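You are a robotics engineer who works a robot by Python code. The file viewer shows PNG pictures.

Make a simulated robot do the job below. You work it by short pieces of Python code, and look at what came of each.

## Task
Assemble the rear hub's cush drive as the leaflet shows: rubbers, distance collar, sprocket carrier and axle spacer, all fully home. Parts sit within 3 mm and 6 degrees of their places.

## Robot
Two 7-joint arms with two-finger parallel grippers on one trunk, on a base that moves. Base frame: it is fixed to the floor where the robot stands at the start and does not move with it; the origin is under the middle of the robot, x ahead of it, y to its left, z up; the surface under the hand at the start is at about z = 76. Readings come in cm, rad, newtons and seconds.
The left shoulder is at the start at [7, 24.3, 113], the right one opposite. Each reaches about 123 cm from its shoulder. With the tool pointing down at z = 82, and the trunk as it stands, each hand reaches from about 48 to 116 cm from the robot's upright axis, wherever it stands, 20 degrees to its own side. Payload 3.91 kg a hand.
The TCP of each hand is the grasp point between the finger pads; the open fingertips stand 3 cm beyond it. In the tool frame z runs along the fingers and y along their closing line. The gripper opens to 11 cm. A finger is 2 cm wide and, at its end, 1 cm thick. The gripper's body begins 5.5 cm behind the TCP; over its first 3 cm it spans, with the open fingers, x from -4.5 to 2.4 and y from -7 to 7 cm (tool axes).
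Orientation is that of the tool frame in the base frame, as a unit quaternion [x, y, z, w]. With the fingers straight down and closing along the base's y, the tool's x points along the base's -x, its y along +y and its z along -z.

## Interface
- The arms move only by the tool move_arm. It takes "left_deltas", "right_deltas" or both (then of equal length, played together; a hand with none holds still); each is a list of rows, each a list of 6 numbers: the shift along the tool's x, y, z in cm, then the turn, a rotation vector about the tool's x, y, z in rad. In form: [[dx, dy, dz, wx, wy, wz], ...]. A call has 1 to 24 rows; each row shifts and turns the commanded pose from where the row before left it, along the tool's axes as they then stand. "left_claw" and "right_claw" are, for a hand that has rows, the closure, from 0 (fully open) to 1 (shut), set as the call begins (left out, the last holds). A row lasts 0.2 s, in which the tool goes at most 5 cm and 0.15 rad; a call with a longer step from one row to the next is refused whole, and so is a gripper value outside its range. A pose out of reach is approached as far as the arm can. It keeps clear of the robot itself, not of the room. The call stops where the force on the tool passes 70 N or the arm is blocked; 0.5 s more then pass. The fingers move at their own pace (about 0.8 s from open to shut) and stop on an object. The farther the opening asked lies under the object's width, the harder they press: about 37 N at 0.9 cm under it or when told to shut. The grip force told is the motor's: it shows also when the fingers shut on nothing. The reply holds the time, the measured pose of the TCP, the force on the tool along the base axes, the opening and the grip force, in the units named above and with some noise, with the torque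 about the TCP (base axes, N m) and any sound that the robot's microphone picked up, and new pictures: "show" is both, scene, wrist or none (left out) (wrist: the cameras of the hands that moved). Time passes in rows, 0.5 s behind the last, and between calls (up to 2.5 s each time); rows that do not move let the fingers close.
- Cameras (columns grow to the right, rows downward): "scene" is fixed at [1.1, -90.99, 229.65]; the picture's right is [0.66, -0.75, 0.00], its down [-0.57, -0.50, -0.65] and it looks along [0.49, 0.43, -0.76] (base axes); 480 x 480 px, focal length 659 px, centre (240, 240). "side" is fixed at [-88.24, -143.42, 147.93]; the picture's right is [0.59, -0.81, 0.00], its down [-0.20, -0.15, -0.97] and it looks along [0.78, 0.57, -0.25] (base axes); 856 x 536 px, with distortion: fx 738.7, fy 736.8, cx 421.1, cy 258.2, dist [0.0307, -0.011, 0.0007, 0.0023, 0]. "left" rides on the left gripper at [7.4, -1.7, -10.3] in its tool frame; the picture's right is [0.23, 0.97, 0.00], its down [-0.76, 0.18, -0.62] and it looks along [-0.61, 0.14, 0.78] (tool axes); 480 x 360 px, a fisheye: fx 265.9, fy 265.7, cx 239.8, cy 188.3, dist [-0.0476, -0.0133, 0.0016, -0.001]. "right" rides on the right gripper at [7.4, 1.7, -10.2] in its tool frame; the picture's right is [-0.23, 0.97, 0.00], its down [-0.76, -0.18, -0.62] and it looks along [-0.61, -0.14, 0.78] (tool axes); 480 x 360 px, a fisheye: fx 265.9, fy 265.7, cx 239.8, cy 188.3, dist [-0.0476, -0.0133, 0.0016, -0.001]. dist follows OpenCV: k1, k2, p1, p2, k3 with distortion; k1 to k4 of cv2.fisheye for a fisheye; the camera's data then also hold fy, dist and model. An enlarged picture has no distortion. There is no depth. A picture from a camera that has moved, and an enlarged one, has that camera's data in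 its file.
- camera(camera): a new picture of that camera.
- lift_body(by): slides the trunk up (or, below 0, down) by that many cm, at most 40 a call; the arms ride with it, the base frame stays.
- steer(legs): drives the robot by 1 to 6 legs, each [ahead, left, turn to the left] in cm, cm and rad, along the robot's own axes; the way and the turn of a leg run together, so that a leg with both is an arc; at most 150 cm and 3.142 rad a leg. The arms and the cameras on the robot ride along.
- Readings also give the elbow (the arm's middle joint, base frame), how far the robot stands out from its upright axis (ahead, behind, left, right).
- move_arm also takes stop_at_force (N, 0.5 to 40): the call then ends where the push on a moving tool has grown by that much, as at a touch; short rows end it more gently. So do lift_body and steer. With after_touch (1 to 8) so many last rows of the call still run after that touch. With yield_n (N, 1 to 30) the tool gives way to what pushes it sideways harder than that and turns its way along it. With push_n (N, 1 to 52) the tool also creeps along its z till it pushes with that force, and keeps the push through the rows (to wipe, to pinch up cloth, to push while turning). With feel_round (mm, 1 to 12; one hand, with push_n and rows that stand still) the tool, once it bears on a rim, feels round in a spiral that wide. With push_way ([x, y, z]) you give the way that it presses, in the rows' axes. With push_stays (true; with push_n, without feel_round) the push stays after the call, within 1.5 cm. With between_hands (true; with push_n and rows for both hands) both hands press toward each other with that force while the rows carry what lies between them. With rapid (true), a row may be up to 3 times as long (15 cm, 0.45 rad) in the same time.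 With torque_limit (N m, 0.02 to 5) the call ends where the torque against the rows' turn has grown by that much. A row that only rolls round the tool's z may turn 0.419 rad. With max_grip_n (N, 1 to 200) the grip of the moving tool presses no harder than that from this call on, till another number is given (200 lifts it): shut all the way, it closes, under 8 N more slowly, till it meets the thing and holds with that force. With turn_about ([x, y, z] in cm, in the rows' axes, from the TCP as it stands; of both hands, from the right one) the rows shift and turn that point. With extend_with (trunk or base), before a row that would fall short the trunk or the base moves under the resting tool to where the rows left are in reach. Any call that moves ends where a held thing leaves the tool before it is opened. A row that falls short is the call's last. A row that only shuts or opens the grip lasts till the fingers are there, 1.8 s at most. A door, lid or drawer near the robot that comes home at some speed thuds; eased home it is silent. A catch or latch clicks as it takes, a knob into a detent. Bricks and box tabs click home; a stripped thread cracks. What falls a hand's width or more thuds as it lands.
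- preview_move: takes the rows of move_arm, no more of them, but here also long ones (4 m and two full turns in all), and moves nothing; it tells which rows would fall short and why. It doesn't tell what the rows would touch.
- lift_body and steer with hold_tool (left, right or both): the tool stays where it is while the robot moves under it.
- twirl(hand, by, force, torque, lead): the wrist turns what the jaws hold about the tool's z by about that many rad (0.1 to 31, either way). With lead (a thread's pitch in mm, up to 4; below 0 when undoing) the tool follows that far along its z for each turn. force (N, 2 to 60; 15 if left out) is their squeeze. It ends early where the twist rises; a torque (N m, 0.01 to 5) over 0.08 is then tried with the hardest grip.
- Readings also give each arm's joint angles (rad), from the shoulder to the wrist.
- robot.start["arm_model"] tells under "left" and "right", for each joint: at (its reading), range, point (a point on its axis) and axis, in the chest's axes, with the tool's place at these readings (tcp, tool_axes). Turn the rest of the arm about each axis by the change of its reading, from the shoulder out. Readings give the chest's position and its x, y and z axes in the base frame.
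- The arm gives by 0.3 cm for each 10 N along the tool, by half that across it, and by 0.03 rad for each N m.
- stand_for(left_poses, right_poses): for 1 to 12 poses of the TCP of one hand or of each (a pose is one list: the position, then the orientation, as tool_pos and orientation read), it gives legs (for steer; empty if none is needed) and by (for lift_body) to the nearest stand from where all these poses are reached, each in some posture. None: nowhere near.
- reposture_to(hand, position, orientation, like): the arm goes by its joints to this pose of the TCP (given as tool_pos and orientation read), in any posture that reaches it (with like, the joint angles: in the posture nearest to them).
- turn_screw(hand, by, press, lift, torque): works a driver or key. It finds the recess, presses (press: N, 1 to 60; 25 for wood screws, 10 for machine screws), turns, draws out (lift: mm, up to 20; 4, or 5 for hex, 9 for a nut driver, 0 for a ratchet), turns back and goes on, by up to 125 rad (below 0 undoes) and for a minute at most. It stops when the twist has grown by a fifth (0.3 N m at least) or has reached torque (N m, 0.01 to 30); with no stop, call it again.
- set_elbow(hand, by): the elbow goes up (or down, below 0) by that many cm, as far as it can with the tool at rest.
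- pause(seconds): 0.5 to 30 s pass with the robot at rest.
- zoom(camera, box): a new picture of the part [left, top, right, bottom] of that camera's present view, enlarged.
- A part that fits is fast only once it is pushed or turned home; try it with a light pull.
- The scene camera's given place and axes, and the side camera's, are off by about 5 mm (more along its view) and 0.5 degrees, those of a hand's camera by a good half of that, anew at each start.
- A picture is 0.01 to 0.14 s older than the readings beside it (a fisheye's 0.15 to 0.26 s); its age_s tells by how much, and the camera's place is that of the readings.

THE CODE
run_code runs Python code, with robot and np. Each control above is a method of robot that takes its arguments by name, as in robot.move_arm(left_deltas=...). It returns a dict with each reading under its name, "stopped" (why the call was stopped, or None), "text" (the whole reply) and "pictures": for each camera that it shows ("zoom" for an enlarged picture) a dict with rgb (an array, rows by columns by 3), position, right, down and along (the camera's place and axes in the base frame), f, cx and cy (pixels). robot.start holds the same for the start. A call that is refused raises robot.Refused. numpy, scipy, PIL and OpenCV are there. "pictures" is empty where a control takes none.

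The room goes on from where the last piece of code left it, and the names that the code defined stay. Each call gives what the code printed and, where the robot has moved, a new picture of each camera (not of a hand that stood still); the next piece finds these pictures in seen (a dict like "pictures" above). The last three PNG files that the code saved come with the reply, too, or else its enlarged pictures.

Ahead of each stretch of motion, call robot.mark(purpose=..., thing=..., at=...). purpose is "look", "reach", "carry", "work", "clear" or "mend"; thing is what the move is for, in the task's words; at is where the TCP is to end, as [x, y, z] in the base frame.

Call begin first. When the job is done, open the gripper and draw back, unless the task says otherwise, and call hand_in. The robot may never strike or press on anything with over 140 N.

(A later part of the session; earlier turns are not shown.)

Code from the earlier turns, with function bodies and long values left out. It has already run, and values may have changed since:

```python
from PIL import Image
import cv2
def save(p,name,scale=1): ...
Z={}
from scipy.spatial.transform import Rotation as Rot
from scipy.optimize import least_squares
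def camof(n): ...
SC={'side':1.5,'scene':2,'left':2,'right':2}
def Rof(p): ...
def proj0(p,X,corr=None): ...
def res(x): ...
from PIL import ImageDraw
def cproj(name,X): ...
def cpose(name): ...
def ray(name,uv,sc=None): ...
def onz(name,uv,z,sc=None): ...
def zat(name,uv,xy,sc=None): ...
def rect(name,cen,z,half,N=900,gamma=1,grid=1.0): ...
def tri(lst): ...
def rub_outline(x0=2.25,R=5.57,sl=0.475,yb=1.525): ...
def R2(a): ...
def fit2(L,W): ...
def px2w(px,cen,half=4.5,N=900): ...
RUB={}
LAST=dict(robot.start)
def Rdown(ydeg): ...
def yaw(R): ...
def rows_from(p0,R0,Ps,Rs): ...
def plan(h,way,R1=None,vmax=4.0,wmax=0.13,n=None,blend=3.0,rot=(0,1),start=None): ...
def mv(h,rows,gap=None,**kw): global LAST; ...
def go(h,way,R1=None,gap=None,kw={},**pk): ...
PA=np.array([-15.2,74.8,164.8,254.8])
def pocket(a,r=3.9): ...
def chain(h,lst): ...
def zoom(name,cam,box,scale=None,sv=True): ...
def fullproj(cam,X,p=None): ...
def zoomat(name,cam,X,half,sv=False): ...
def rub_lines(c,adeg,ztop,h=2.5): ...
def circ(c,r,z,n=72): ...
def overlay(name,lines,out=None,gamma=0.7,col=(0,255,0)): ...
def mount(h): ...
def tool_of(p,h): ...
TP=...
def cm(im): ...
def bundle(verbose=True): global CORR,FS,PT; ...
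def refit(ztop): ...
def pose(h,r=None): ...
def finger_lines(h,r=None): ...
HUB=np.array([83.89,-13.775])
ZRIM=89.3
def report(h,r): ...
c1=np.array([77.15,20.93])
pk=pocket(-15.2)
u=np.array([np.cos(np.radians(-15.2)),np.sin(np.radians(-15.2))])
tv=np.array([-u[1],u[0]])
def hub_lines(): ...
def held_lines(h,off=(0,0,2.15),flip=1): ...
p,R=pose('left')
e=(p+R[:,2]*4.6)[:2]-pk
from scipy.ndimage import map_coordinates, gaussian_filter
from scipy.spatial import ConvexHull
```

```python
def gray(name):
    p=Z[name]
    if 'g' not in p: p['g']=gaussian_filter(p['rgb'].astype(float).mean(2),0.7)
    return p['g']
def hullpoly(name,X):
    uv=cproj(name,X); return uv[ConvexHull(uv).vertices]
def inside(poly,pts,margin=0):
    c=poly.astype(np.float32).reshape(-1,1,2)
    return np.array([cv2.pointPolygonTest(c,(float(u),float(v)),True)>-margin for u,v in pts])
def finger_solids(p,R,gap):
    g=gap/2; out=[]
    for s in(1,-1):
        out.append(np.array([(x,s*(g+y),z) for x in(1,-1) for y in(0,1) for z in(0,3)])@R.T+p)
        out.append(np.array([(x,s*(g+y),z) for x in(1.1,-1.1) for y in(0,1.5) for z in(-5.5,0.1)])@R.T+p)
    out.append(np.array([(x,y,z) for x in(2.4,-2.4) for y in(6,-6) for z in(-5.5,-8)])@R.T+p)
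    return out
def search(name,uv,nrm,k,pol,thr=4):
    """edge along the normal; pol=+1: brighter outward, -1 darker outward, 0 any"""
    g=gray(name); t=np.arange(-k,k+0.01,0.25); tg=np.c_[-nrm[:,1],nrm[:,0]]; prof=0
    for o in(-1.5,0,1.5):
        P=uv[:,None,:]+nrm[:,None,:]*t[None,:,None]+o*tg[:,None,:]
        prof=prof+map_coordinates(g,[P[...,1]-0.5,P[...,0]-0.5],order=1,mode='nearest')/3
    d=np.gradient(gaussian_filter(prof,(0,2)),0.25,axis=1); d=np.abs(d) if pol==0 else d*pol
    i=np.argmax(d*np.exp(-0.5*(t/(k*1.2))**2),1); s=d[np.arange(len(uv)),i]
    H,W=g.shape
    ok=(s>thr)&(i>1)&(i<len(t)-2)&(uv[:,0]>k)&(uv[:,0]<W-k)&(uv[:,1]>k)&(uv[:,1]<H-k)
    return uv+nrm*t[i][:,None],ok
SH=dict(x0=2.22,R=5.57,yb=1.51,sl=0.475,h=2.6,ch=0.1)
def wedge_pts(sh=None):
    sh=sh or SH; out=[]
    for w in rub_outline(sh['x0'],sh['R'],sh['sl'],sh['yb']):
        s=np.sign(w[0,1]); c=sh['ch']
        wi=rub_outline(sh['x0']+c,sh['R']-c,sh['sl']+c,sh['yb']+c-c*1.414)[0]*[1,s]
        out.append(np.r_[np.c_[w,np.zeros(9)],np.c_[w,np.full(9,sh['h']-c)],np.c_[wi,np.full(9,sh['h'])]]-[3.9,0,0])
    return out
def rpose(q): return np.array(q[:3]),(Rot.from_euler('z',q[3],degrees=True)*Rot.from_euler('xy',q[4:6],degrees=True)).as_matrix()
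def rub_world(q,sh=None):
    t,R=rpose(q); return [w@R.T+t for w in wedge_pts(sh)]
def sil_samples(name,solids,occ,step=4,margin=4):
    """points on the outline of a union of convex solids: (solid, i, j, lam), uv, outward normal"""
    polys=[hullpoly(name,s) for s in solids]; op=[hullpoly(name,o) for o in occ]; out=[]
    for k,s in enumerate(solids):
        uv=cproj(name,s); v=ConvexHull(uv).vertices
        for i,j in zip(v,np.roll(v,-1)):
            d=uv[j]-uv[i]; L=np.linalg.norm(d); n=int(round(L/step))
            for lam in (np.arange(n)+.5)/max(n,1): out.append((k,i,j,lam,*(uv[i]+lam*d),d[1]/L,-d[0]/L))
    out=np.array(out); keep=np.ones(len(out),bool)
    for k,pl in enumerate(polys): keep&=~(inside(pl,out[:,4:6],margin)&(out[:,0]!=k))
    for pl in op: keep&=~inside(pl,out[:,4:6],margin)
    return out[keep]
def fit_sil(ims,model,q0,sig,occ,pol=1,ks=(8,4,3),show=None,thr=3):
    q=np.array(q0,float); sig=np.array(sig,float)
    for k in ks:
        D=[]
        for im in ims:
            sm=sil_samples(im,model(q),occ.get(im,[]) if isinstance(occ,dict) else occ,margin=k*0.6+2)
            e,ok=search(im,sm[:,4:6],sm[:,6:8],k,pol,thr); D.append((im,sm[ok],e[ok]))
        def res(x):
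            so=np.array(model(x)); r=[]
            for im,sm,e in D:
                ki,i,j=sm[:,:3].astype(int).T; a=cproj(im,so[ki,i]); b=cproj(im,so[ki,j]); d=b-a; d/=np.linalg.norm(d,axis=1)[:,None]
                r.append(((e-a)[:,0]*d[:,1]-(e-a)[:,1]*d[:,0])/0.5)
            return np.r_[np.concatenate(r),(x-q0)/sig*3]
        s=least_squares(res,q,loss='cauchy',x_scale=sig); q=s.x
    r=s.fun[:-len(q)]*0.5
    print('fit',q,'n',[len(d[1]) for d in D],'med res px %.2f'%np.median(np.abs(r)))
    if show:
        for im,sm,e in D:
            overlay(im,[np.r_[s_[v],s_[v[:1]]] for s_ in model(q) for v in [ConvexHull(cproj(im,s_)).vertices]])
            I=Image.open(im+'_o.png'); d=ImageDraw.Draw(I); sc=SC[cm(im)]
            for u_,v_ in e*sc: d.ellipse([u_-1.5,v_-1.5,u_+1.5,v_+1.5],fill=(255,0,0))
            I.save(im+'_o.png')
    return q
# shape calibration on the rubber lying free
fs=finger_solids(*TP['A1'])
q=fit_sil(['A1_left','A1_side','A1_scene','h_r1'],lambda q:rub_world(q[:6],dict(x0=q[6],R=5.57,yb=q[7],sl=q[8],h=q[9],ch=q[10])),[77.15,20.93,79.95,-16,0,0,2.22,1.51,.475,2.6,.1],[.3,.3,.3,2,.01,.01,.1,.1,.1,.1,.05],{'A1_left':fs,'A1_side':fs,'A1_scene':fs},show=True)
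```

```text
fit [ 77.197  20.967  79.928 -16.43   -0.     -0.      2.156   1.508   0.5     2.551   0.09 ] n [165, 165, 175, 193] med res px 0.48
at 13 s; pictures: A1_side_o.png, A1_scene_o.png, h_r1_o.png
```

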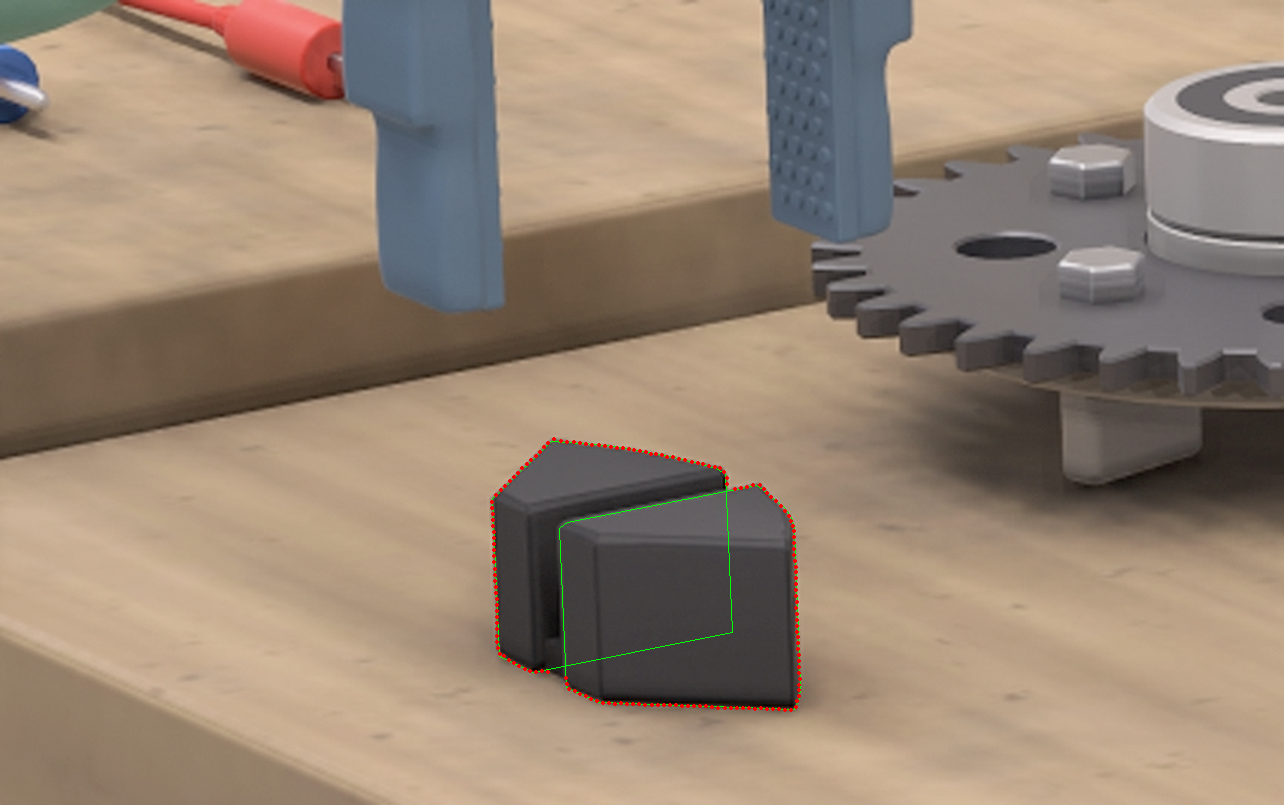

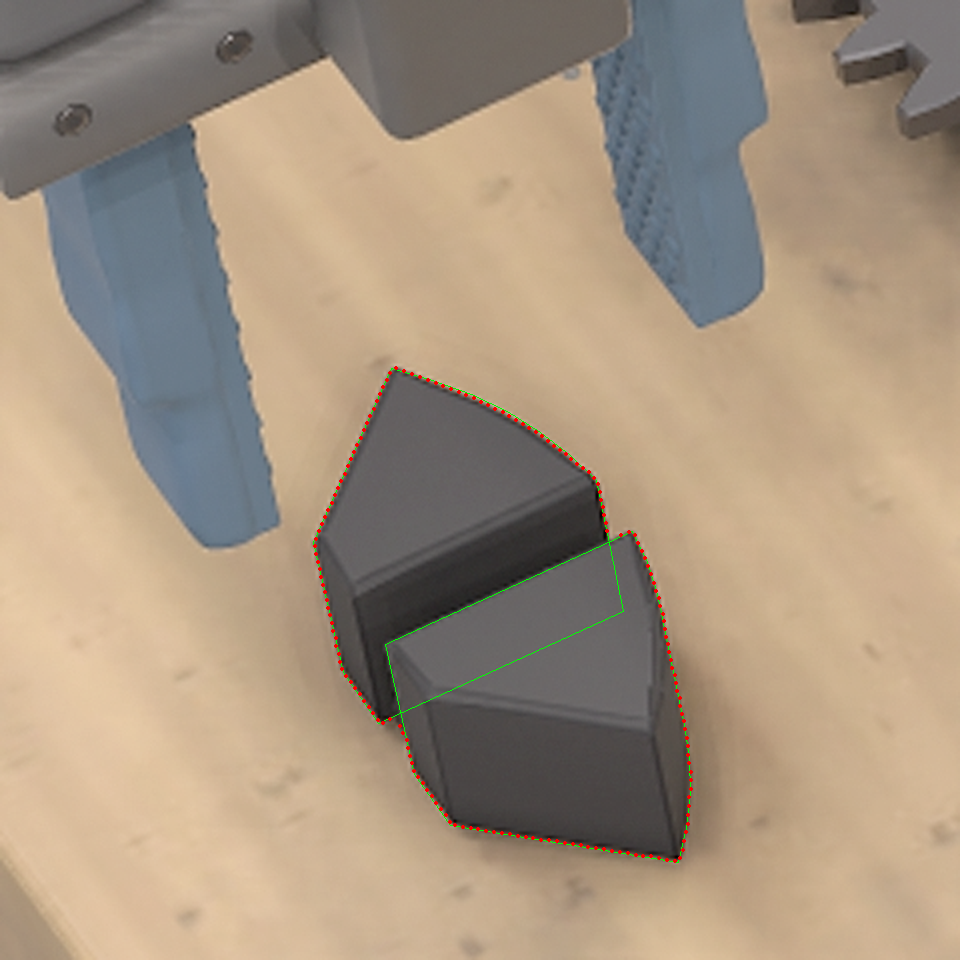

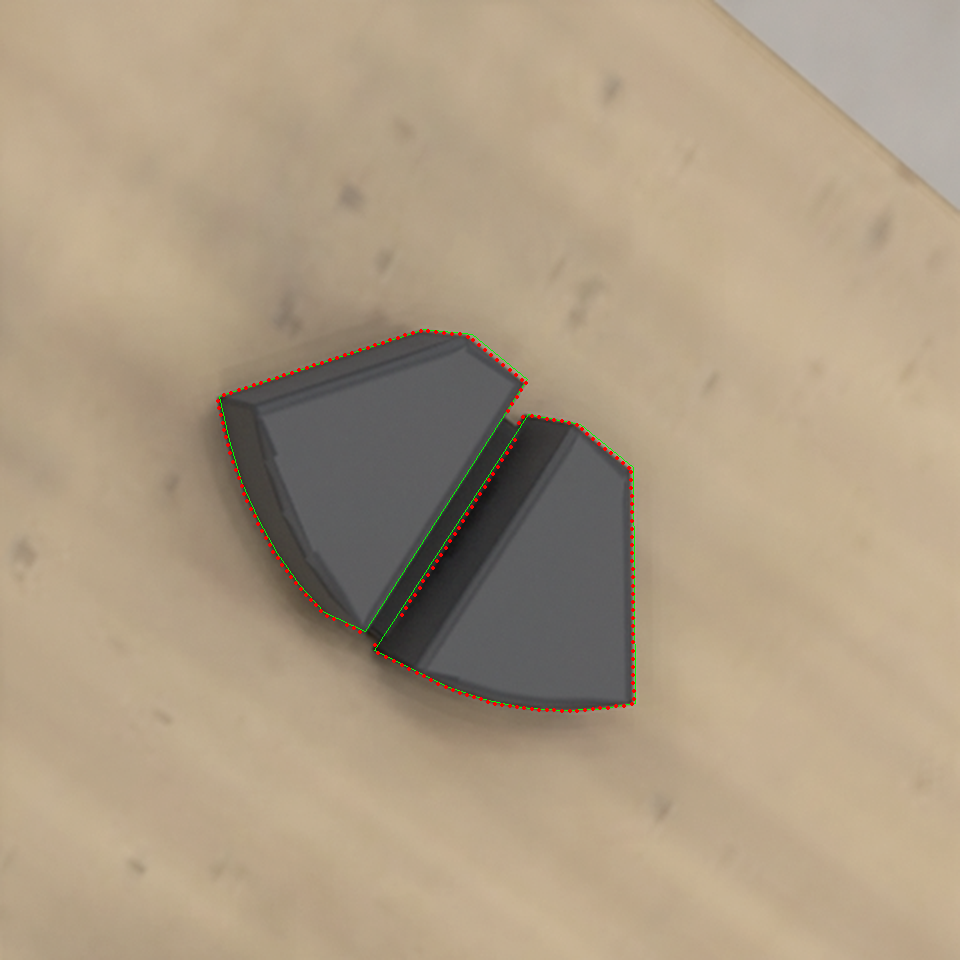

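```python
SH=dict(x0=2.16,R=5.57,yb=1.51,sl=0.49,h=2.55,ch=0.09)
def fit_curves(ims,model,q0,sig,occ,ks=(8,4,3),show=False,thr=3):
    """model(q) -> list of (polyline Nx3, polarity); polarity +1: brighter to the outside of a ccw curve"""
    q=np.array(q0,float); sig=np.array(sig,float)
    for k in ks:
        D=[]
        for im in ims:
            op=[hullpoly(im,o) for o in (occ.get(im,[]) if isinstance(occ,dict) else occ)]
            for ci,(L,pol) in enumerate(model(q)):
                uv=cproj(im,L); d=np.diff(uv,axis=0); d/=np.linalg.norm(d,axis=1)[:,None]; m=(uv[1:]+uv[:-1])/2; nr=np.c_[-d[:,1],d[:,0]]
                e,ok=search(im,m,nr,k,pol,thr)
                for pl in op: ok&=~inside(pl,m,k*0.6+2)
                D.append((im,ci,np.where(ok)[0],e[ok]))
        def res(x):
            M=model(x); r=[]
            for im,ci,idx,e in D:
                if len(idx)==0: continue
                uv=cproj(im,M[ci][0]); a=uv[idx]; d=uv[idx+1]-a; d/=np.linalg.norm(d,axis=1)[:,None]
                r.append(((e-a)[:,0]*d[:,1]-(e-a)[:,1]*d[:,0])/0.5)
            return np.r_[np.concatenate(r),(x-q0)/sig*3]
        s=least_squares(res,q,loss='cauchy',x_scale=sig); q=s.x
    print('cfit',q,'n',[len(d[2]) for d in D],'med res px %.2f'%np.median(np.abs(s.fun[:-len(q)]*0.5)))
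    if show:
        for im in ims:
            overlay(im,[L for L,pol in model(q)]); I=Image.open(im+'_o.png'); d=ImageDraw.Draw(I); sc=SC[cm(im)]
            for i2,ci,idx,e in D:
                if i2==im:
                    for u_,v_ in e*sc: d.ellipse([u_-1.5,v_-1.5,u_+1.5,v_+1.5],fill=(255,0,0))
            I.save(im+'_o.png')
    return q
def axle_solid(): return np.r_[circ(HUB,0.6,ZRIM,16)[:-1],circ(HUB,0.6,96.8,16)[:-1]]
qh=fit_curves(['A3_side','A3_scene'],lambda q:[(circ(q[:2],q[3],q[2]),1),(circ(q[:2],q[4],q[2]),-1)],[*HUB,ZRIM,1.5,0.9],[.3,.3,.3,.1,.1],[axle_solid()],ks=(4,3))
RO,RI=qh[3:5]; HUB=qh[:2].copy(); ZB=qh[2]
def ring(im,occ,zs=0.001,show=False):
    return fit_curves([im],lambda q:[(circ(q[:2],RO,q[2]),1),(circ(q[:2],RI,q[2]),-1)],[*HUB,ZB],[.4,.4,zs],occ+[axle_solid()],ks=(9,4,3),show=show)
for tag in['A3','A4']:
    p,R=tool_of(Z[tag+'_left'],'left'); fs=finger_solids(p,R,3.3)
    q0=[*(p+R[:,2]*4.65),yaw(R),0,0]
    print(tag,'tool',p,yaw(R))
    qa=fit_sil([tag+'_side',tag+'_scene'],rub_world,q0,[.3,.3,.3,1,1,1],fs+[axle_solid()])
    qb=fit_sil([tag+'_left'],rub_world,q0,[.3,.3,.3,1,1,1],fs+[axle_solid()],show=(tag=='A3'))
    print(' in tool',R.T@(qb[:3]-p))
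    h1=ring(tag+'_left',fs,show=(tag=='A4')); h2=ring(tag+'_left',fs,zs=0.5)
    print(' fixed cams: rad,tan',(qa[:2]-HUB)@u-3.9,(qa[:2]-HUB)@tv,' hand cam',(qb[:2]-h1[:2])@u-3.9,(qb[:2]-h1[:2])@tv, ' free z',(qb[:2]-h2[:2])@u-3.9,(qb[:2]-h2[:2])@tv,qb[2]-h2[2],qa[2]-ZB)
```

```text
cfit [ 83.904 -13.781  89.303   1.496   0.899] n [61, 39, 61, 51] med res px 0.17
A3 tool [ 88.032 -15.155  95.322] -15.334820084956856
fit [ 88.162 -15.052  90.618 -14.584   0.582  -0.877] n [92, 79] med res px 0.30
fit [ 88.105 -15.316  90.628 -15.482   0.051  -0.701] n [74] med res px 0.02
 in tool [-0.148  0.083  4.695]
cfit [ 83.89  -13.967  89.303] n [52, 32] med res px 0.07
cfit [ 83.885 -13.978  89.272] n [52, 32] med res px 0.08
 fixed cams: rad,tan 0.5417501711355155 -0.11061485035061282  hand cam 0.5211535078315461 -0.19635113226106563  free z 0.5224953963300325 -0.18432051173716338 1.3562022867760675 1.3141073163251633
A4 tool [ 87.719 -14.76   93.967] -15.240306905773025
fit [ 87.899 -14.795  89.177 -14.738   0.057  -0.303] n [106, 91] med res px 0.24
fit [ 87.716 -14.579  89.662 -13.83    0.081  -0.087] n [98] med res px 0.27
 in tool [ 0.189 -0.052  4.304]
cfit [ 83.763 -13.916  89.303] n [39, 38] med res px 0.24
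cfit [ 83.803 -13.869  89.438] n [39, 38] med res px 0.06
 fixed cams: rad,tan 0.220834603391459 0.06838922421610731  hand cam 0.08893371470434097 0.3967452575656329  free z 0.06284825587962306 0.34131428188058593 0.22356923572384346 -0.1268742335668378
at 13 s; pictures: A3_left_o.png, A4_left_o.png
```

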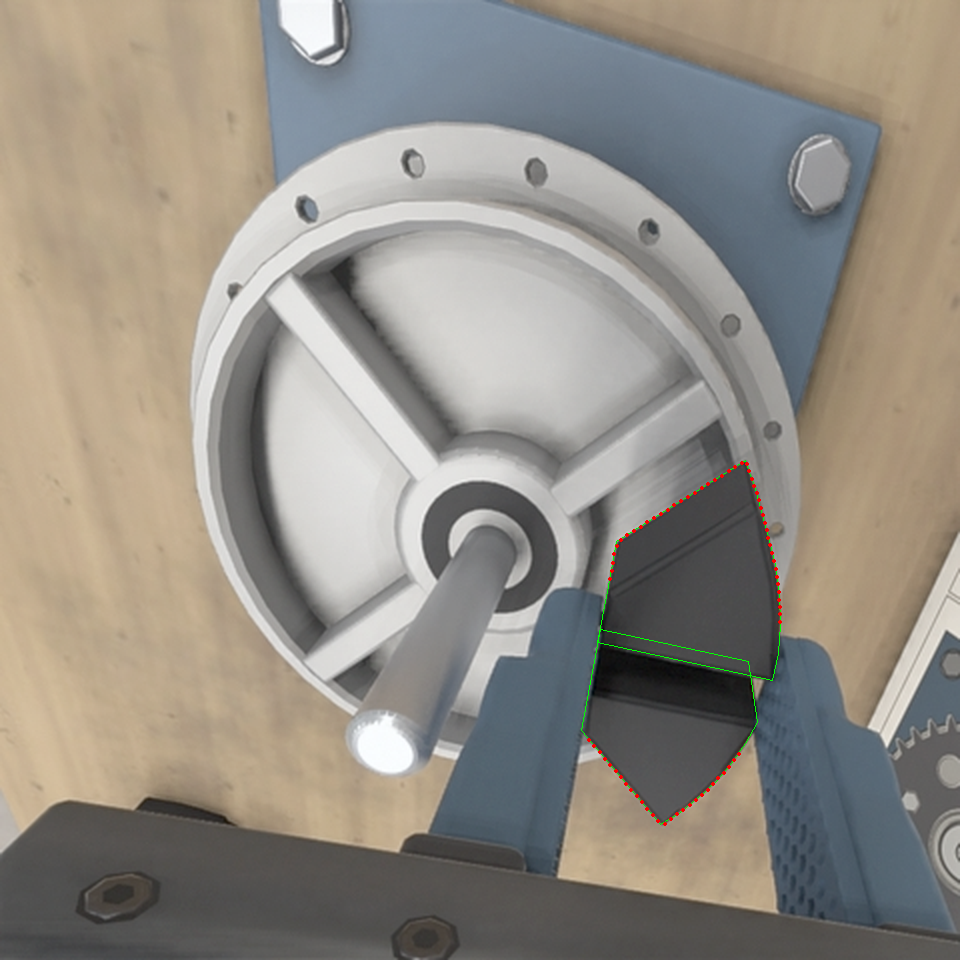

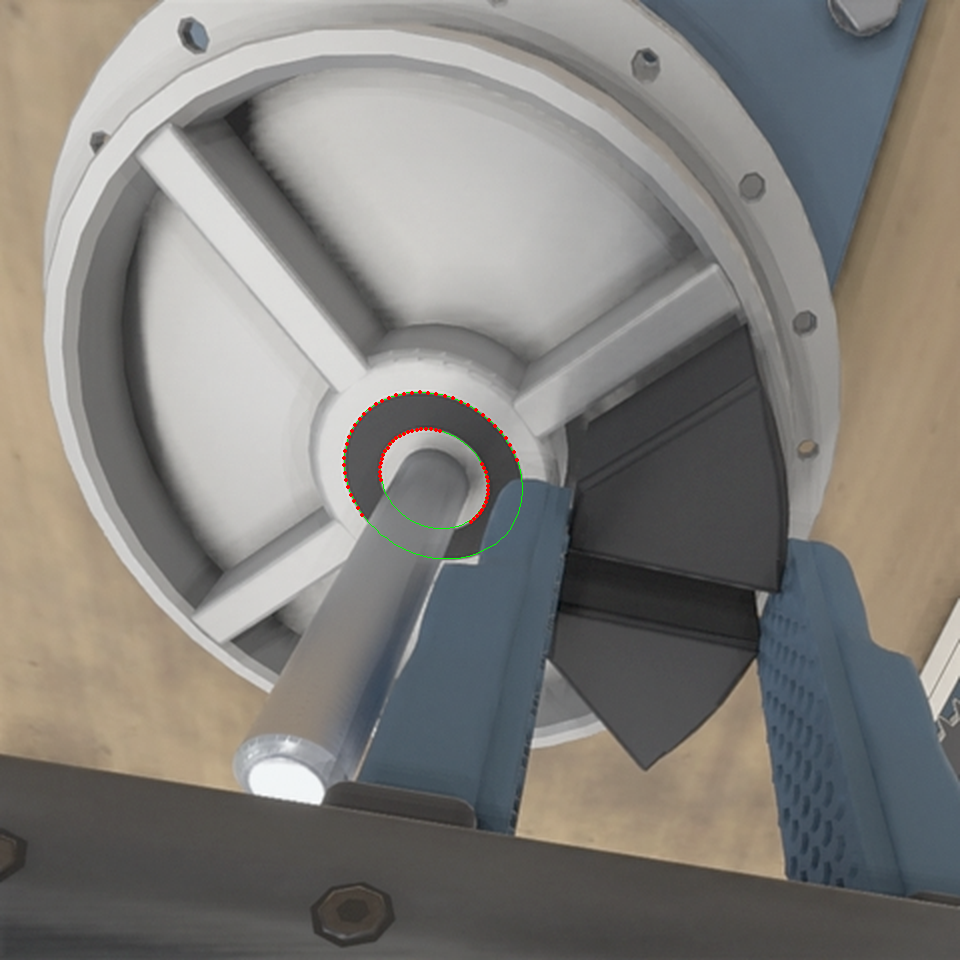

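```python
def rel(h,steps,gap=None,**kw):
    """steps: world-frame shifts (dx,dy,dz[,dyaw deg]) per row"""
    p,R=pose(h); Ps=[];Rs=[];P=p.copy();Q=R.copy()
    for s in steps:
        P=P+np.array(s[:3],float)
        if len(s)>3: Q=Rot.from_euler('z',s[3],degrees=True).as_matrix()@Q
        Ps.append(P);Rs.append(Q)
    return mv(h,rows_from(p,R,Ps,Rs),gap,**kw)
d=-0.19*u-0.05*tv
r=rel('left',[(*d*0.6,0.12,-0.2),(*d*0.4,0,0),(0,0,-0.2),(0,0,-0.3),(0,0,-0.4),(0,0,-0.4),(0,0,-0.25),(0,0,-0.2),(0,0,-0.2)],stop_at_force=8)
def look(tag,h,cen,half=6,cs=('side','scene')):
    for cam in (h,)+tuple(cs): zoomat(tag+'_'+cam,cam,cen,half)
look('A5','left',[*(HUB+u*2),91])
p,R=tool_of(Z['A5_left'],'left'); fs=finger_solids(p,R,3.3)
h1=ring('A5_left',fs); rb=p+R@[-0.148,0.083,4.695]; print('hand cam rad,tan,z',(rb[:2]-h1[:2])@u-3.9,(rb[:2]-h1[:2])@tv,rb[2])
for c in['left','side','scene']: overlay('A5_'+c,[])
```

```text
t 15.3 left pos [ 87.54  -14.702  92.533] (read [87.54, -14.75, 92.42] ) yaw -15.18 ztilt [-0.292  0.063] F [0.3, 0.3, 0.0] T [0.02, 0.0, 0.04] gap 3.28 grip 22.0 stopped stopped in row 9 (left hand): the force on the tool changed by as much as was asked; the commanded pose now lies on the row's line, as far along as the tool got
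  | left joints allow a turn about the tool's z of: [2.094, -3.84]
  | stopped in row 9 (left hand): the force on the tool changed by as much as was asked; the commanded pose now lies on the row's line, as far along as the tool got
cfit [ 83.771 -13.899  89.303] n [35, 30] med res px 0.06
hand cam rad,tan,z 0.00602266455749767 0.06396599502082921 87.83784057565565
at 15 s; pictures: scene, left, side, A5_left_o.png, A5_side_o.png, A5_scene_o.png
```

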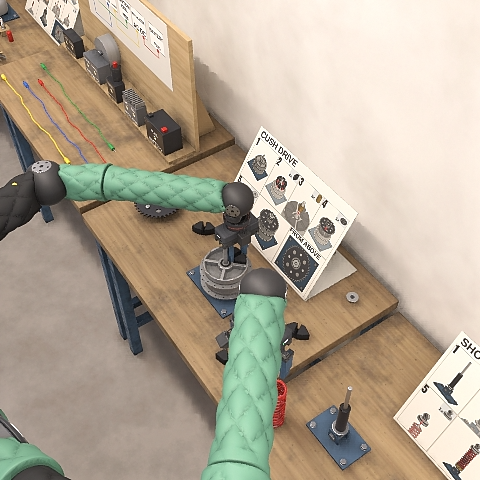

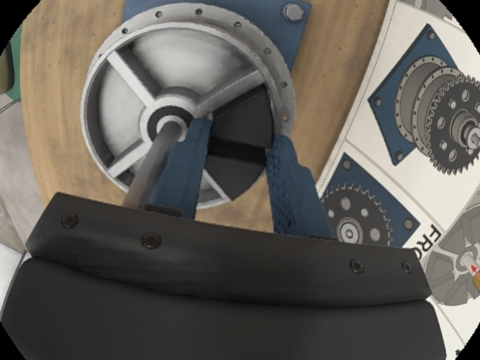

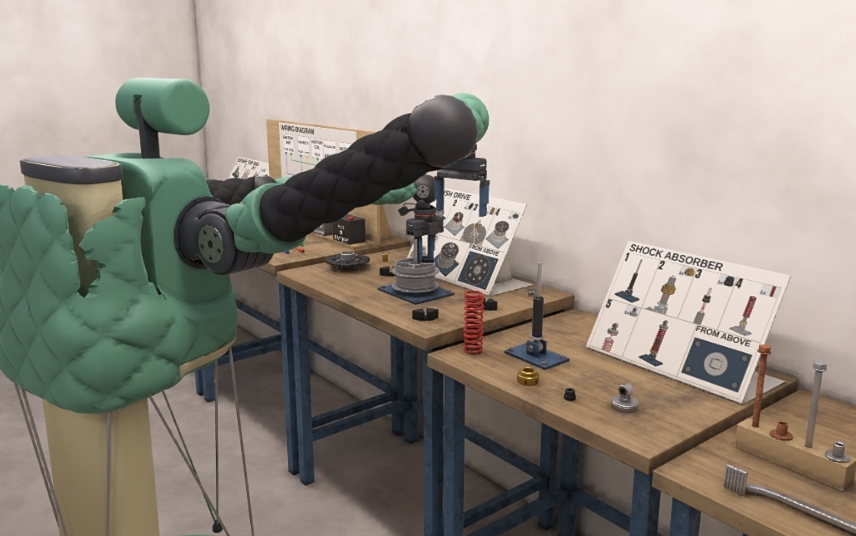

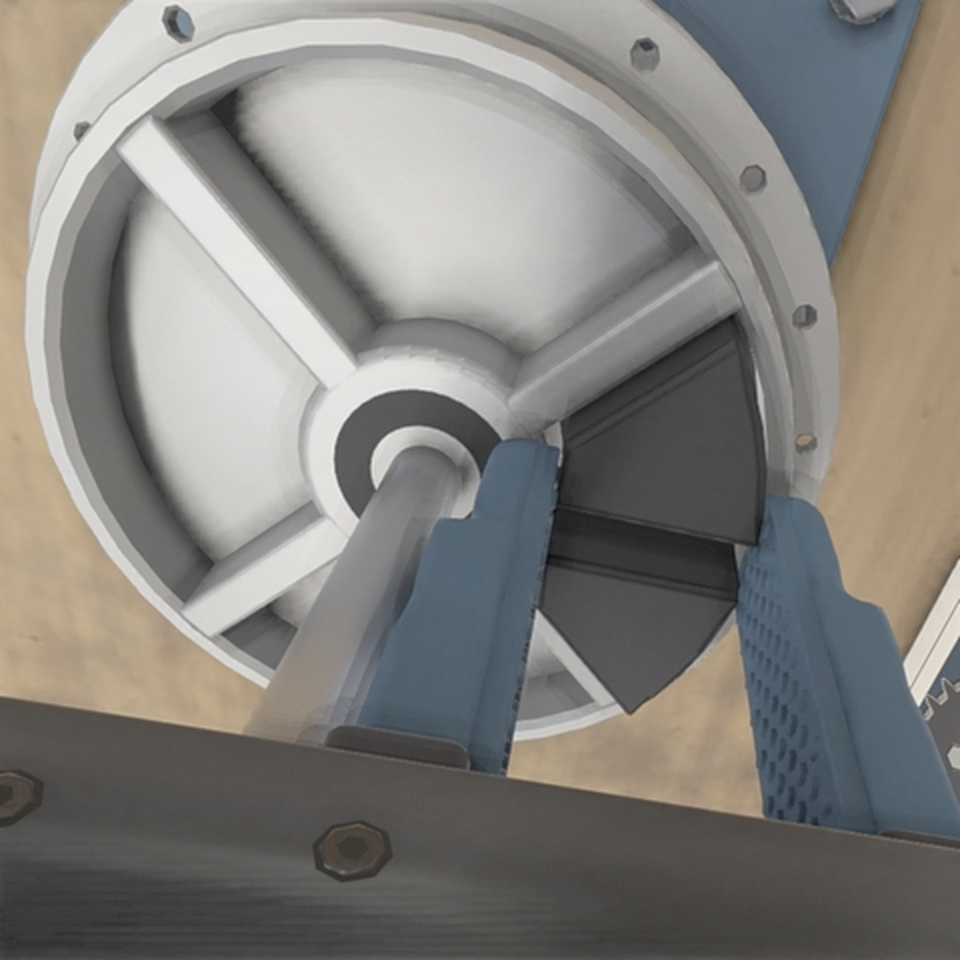

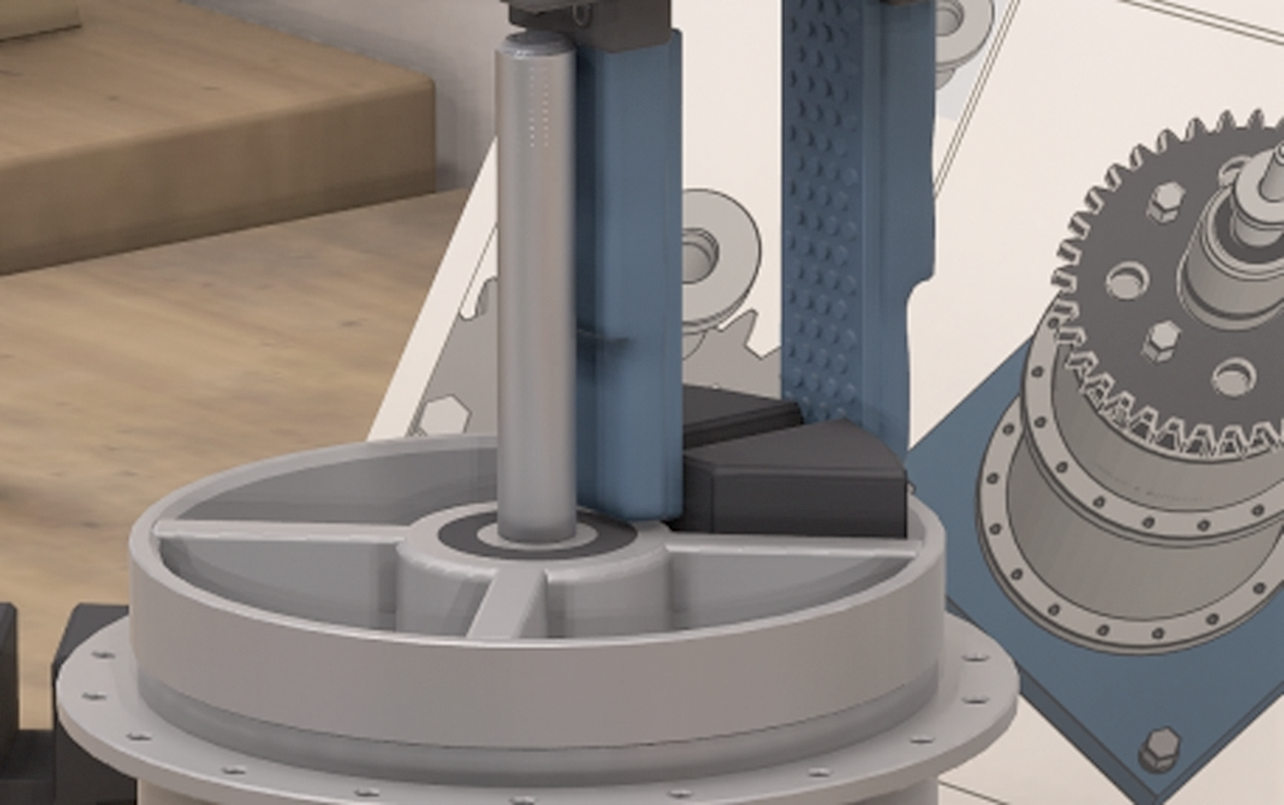

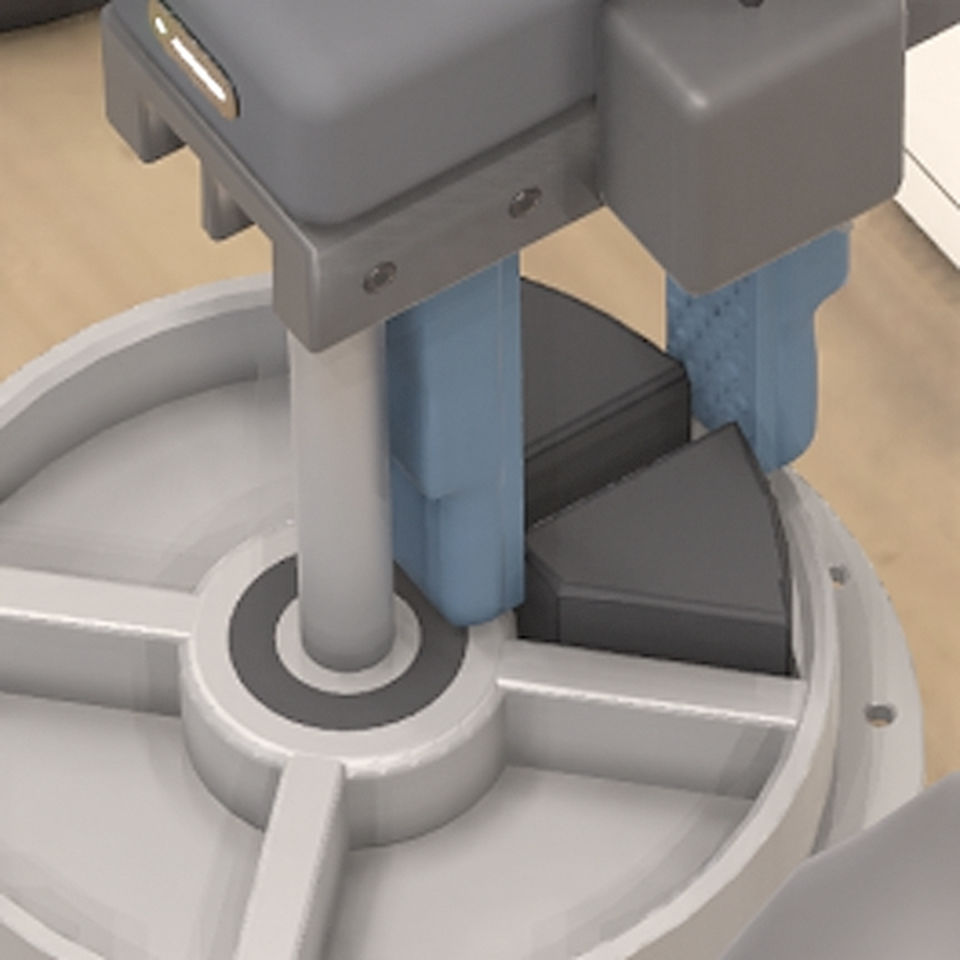

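```python
c2,a2=RUB['r2']; a2t=a2+180
p,R=pose('left')
robot.mark(purpose='clear',thing='first rubber',at=[*(p[:2]+0.2*u),94.3])
r=rel('left',[(*(0.08*u),0),(0,0,0),(0,0,0.1),(0,0,0.5),(0,0,0.6),(*(0.1*u),0.6)],gap=3.68)
p,R=pose('left')
if r['stopped'] is None and np.abs(r['left_contact_force']).max()<5:
    robot.mark(purpose='reach',thing='second rubber',at=[*c2,84.6])
    r=go('left',[[*(p[:2]+u*1.5+tv*1.0),97.0],[*(c2+[-1,-5]),96.5],[*c2,93.5],[*c2,88.5]],Rdown(a2t),blend=[2,5,4],rot=(0.2,0.9))
look('B1','left',[*c2,82.5],5.5)
p,R=tool_of(Z['B1_left'],'left'); fs=finger_solids(p,R,3.7)
qb=fit_sil(['B1_left'],rub_world,[*c2,79.93,a2,0,0],[.3,.3,.3,1,.01,.01],fs,show=True)
zoomat('B1_hub','scene',[*HUB,90],7,sv=True)
```

```text
t 17.1 left pos [ 87.685 -14.916  94.339] (read [87.71, -14.89, 94.35] ) yaw -15.28 ztilt [-0.308  0.095] F [-0.5, -0.2, 0.1] T [0.01, -0.02, -0.01] gap 3.7 grip 0.0 stopped None
  | left joints allow a turn about the tool's z of: [2.269, -3.665]
rows 11
t 19.8 left pos [94.504  4.377 88.346] (read [94.43, 4.52, 88.46] ) yaw 32.71 ztilt [ 0.218 -0.278] F [-0.2, -0.5, -0.1] T [-0.03, -0.01, -0.02] gap 3.7 grip 0.0 stopped None
  | left joints allow a turn about the tool's z of: [2.793, -3.142]
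fit [  94.378    4.254   79.943 -147.404   -0.       0.   ] n [165] med res px 0.23
at 20 s; pictures: scene, left, side, B1_left_o.png, B1_hub.png
```

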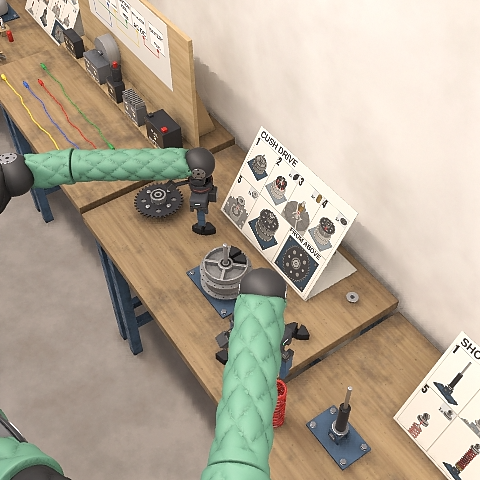

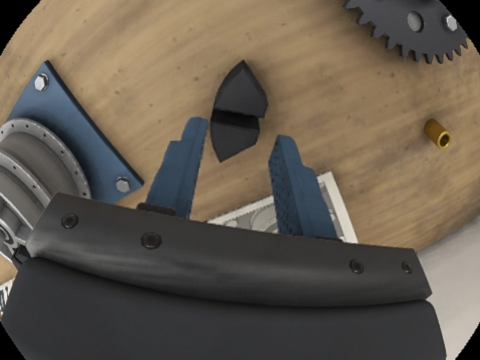

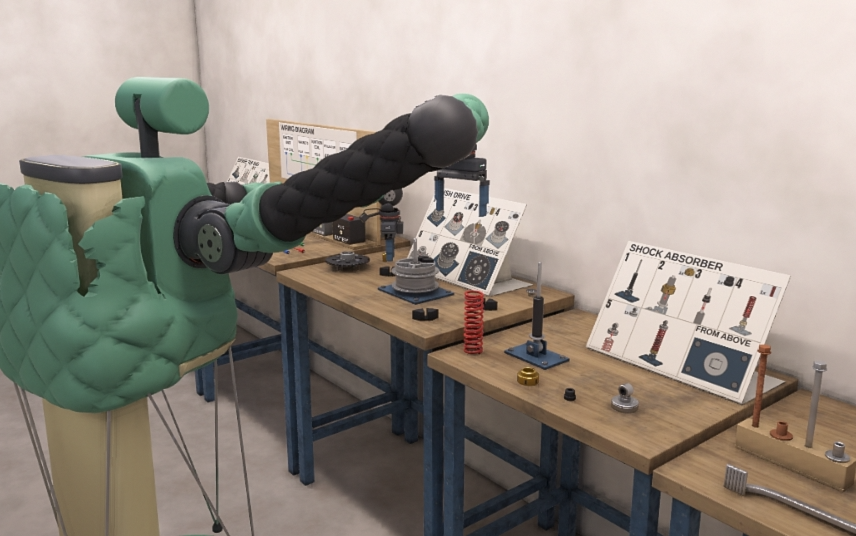

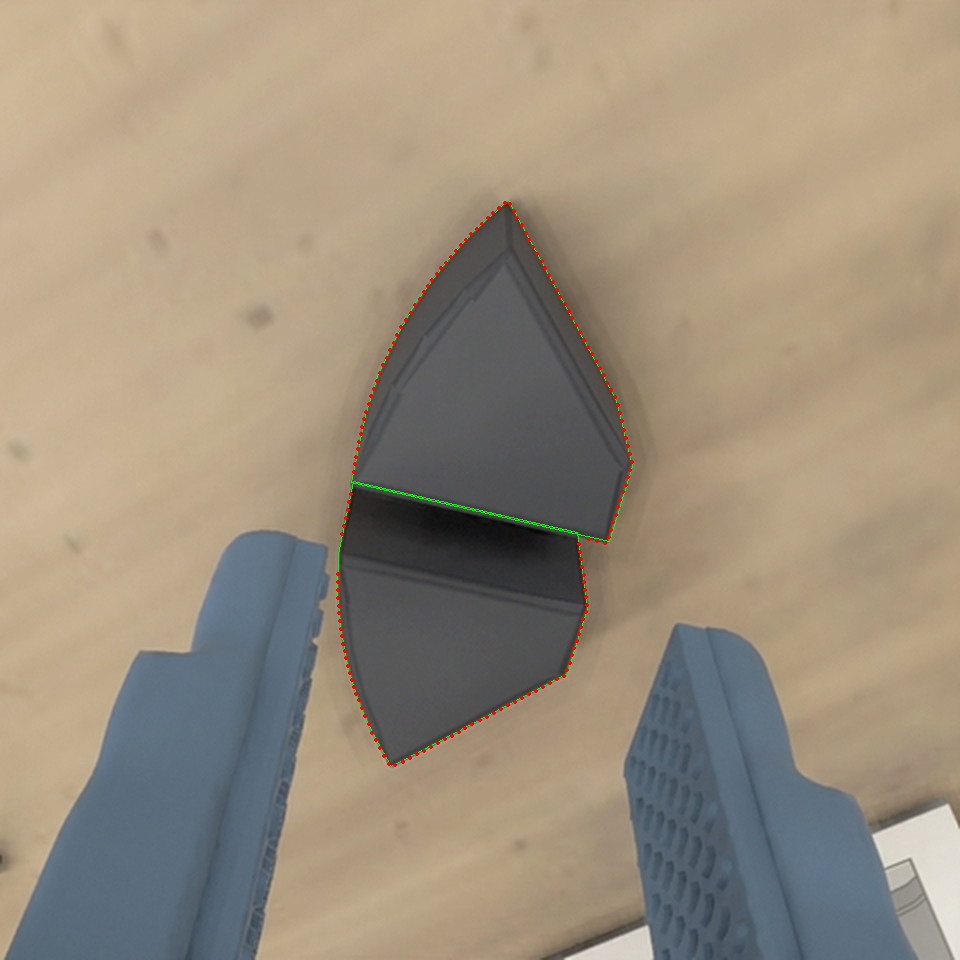

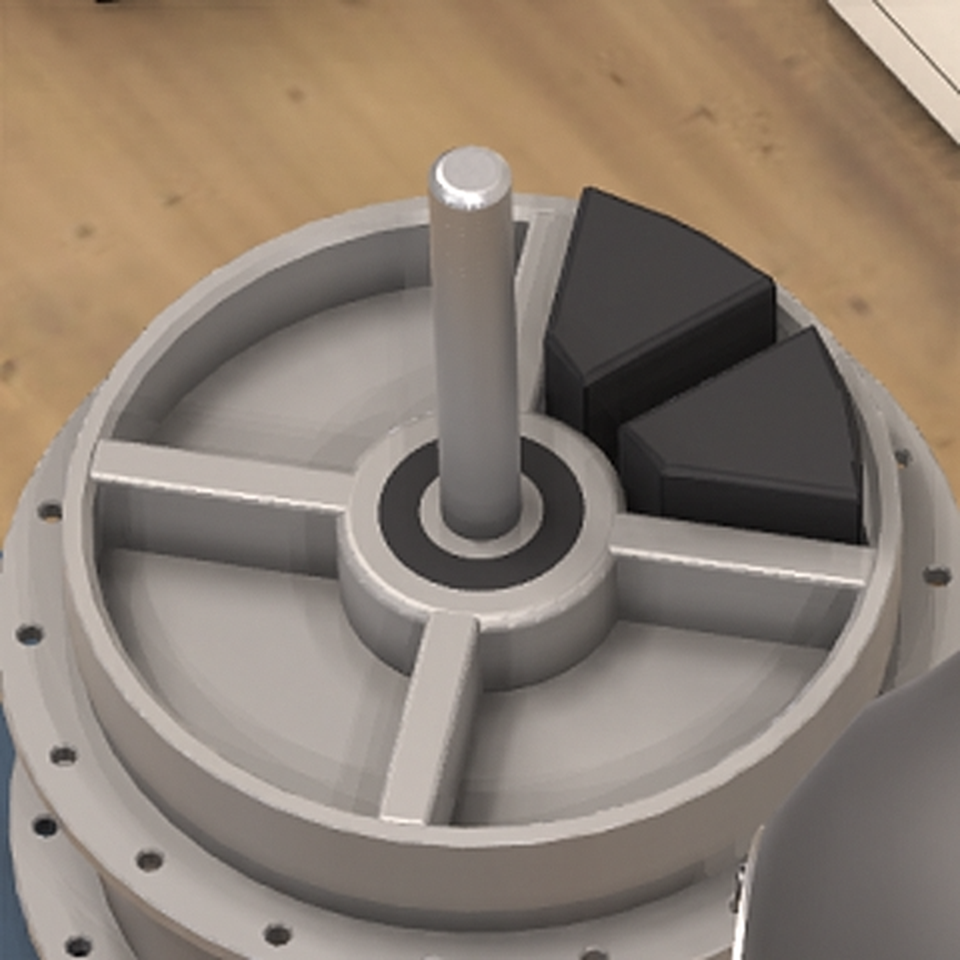

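```python
def U(a): return np.array([np.cos(np.radians(a)),np.sin(np.radians(a))])
def grasp_rubber(h,tag,q,flip,xoff=0.0):
    yt=q[3] if flip==1 else q[3]+180; R=Rdown(yt)
    tgt=q[:3]-R@np.array([xoff,flip*0.045,4.68])
    r=go(h,[tgt],R,gap=5.0,n=4)
    r=mv(h,[[0]*6],gap=0,max_grip_n=25)
    zoomat(tag,h,q[:3]+[0,0,2],5.5)
    p,R=tool_of(Z[tag],h); qq=fit_sil([tag],rub_world,q,[.3,.3,.3,1,1,1],finger_solids(p,R,3.3),show=True)
    t=R.T@(qq[:3]-p); dy=(qq[3]-yaw(R)-(0 if flip==1 else 180)+180)%360-180
    print('in tool',t,'dyaw',dy); return t,dy
t2,dy2=grasp_rubber('left','B2',qb,-1,-0.08)
HL=np.array([83.80,-13.92])
if 3.1<LAST['left_finger_gap']<3.5:
    u=U(164.8); pk=HL+3.9*u; R=Rdown(-15.2); tg=pk-(R@t2)[:2]
    robot.mark(purpose='carry',thing='second rubber',at=[*tg,92.5])
    r=go('left',[[*qb[:2],94],[*(tg+u*1.0+U(74.8)*9),96.8],[*(tg+u*0.3+U(74.8)*1.0),95.6],[*(tg+u*0.25),94.7]],R,blend=[5,6,1],rot=(0.1,0.75))
    look('B3','left',[*(HUB+u*2),91],6.5)
    p,R=tool_of(Z['B3_left'],'left'); fs=finger_solids(p,R,3.3)
    qq=fit_sil(['B3_left'],rub_world,[*(p+R@t2),164.8,0,0],[.3,.3,.3,1,1,1],fs+[axle_solid()],show=True); print('in tool now',R.T@(qq[:3]-p),qq[3]-yaw(R))
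    h1=ring('B3_left',fs+rub_world(qq),show=True); h2=ring('B3_left',fs+rub_world(qq),zs=.5); rb=p+R@t2; tv=U(164.8+90)
    print('hand cam rad,tan,z',(rb[:2]-h1[:2])@u-3.9,(rb[:2]-h1[:2])@tv,rb[2],'free',(rb[:2]-h2[:2])@u-3.9,(rb[:2]-h2[:2])@tv)
    qa=fit_sil(['B3_side','B3_scene'],rub_world,qq,[.3,.3,.3,1,1,1],fs+[axle_solid()],show=True)
    print('fixed cams rad,tan',(qa[:2]-HUB)@u-3.9,(qa[:2]-HUB)@tv)
```

```text
rows 4
t 21.0 left pos [94.338  4.428 84.614] (read [94.41, 4.54, 84.8] ) yaw 32.64 ztilt [-0.279  0.324] F [0.1, 0.0, -0.1] T [0.0, 0.0, 0.01] gap 5.01 grip 0.1 stopped None
  | left joints allow a turn about the tool's z of: [2.793, -3.142]
t 22.6 left pos [94.407  4.401 84.648] (read [94.4, 4.63, 84.76] ) yaw 32.64 ztilt [-0.226  0.115] F [-0.2, 0.5, 1.2] T [-0.02, 0.05, 0.0] gap 3.31 grip 21.7 stopped None
  | left joints allow a turn about the tool's z of: [2.793, -3.142]
fit [  94.487    4.251   79.828 -147.46    -0.098    0.404] n [114] med res px 0.02
in tool [-0.188 -0.003  4.819] dyaw -0.10080688747427757
rows 12
t 25.4 left pos [ 79.868 -12.281  94.503] (read [79.8, -12.35, 94.62] ) yaw -15.02 ztilt [0.026 0.131] F [0.1, -1.1, -0.9] T [0.0, 0.05, -0.06] gap 3.31 grip 21.2 stopped None
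  | left joints allow a turn about the tool's z of: [2.269, -3.665]
fit [ 79.807 -12.452  89.675 164.784   0.015   0.089] n [79] med res px 0.04
in tool now [-0.192 -0.014  4.827] 179.80842964739338
cfit [ 83.908 -13.71   89.303] n [36, 29] med res px 0.25
cfit [ 83.979 -13.82   89.071] n [36, 31] med res px 0.02
hand cam rad,tan,z 0.37665024301101147 -0.1439243604848706 89.68322199014429 free 0.4739022019614416 -0.23116673451283468
fit [ 79.824 -12.469  89.76  164.736  -0.163   0.443] n [87, 87] med res px 0.30
fixed cams rad,tan 0.38101236928826454 -0.19598156128324515
at 25 s; pictures: scene, left, side, B3_left_o.png, B3_side_o.png, B3_scene_o.png
```

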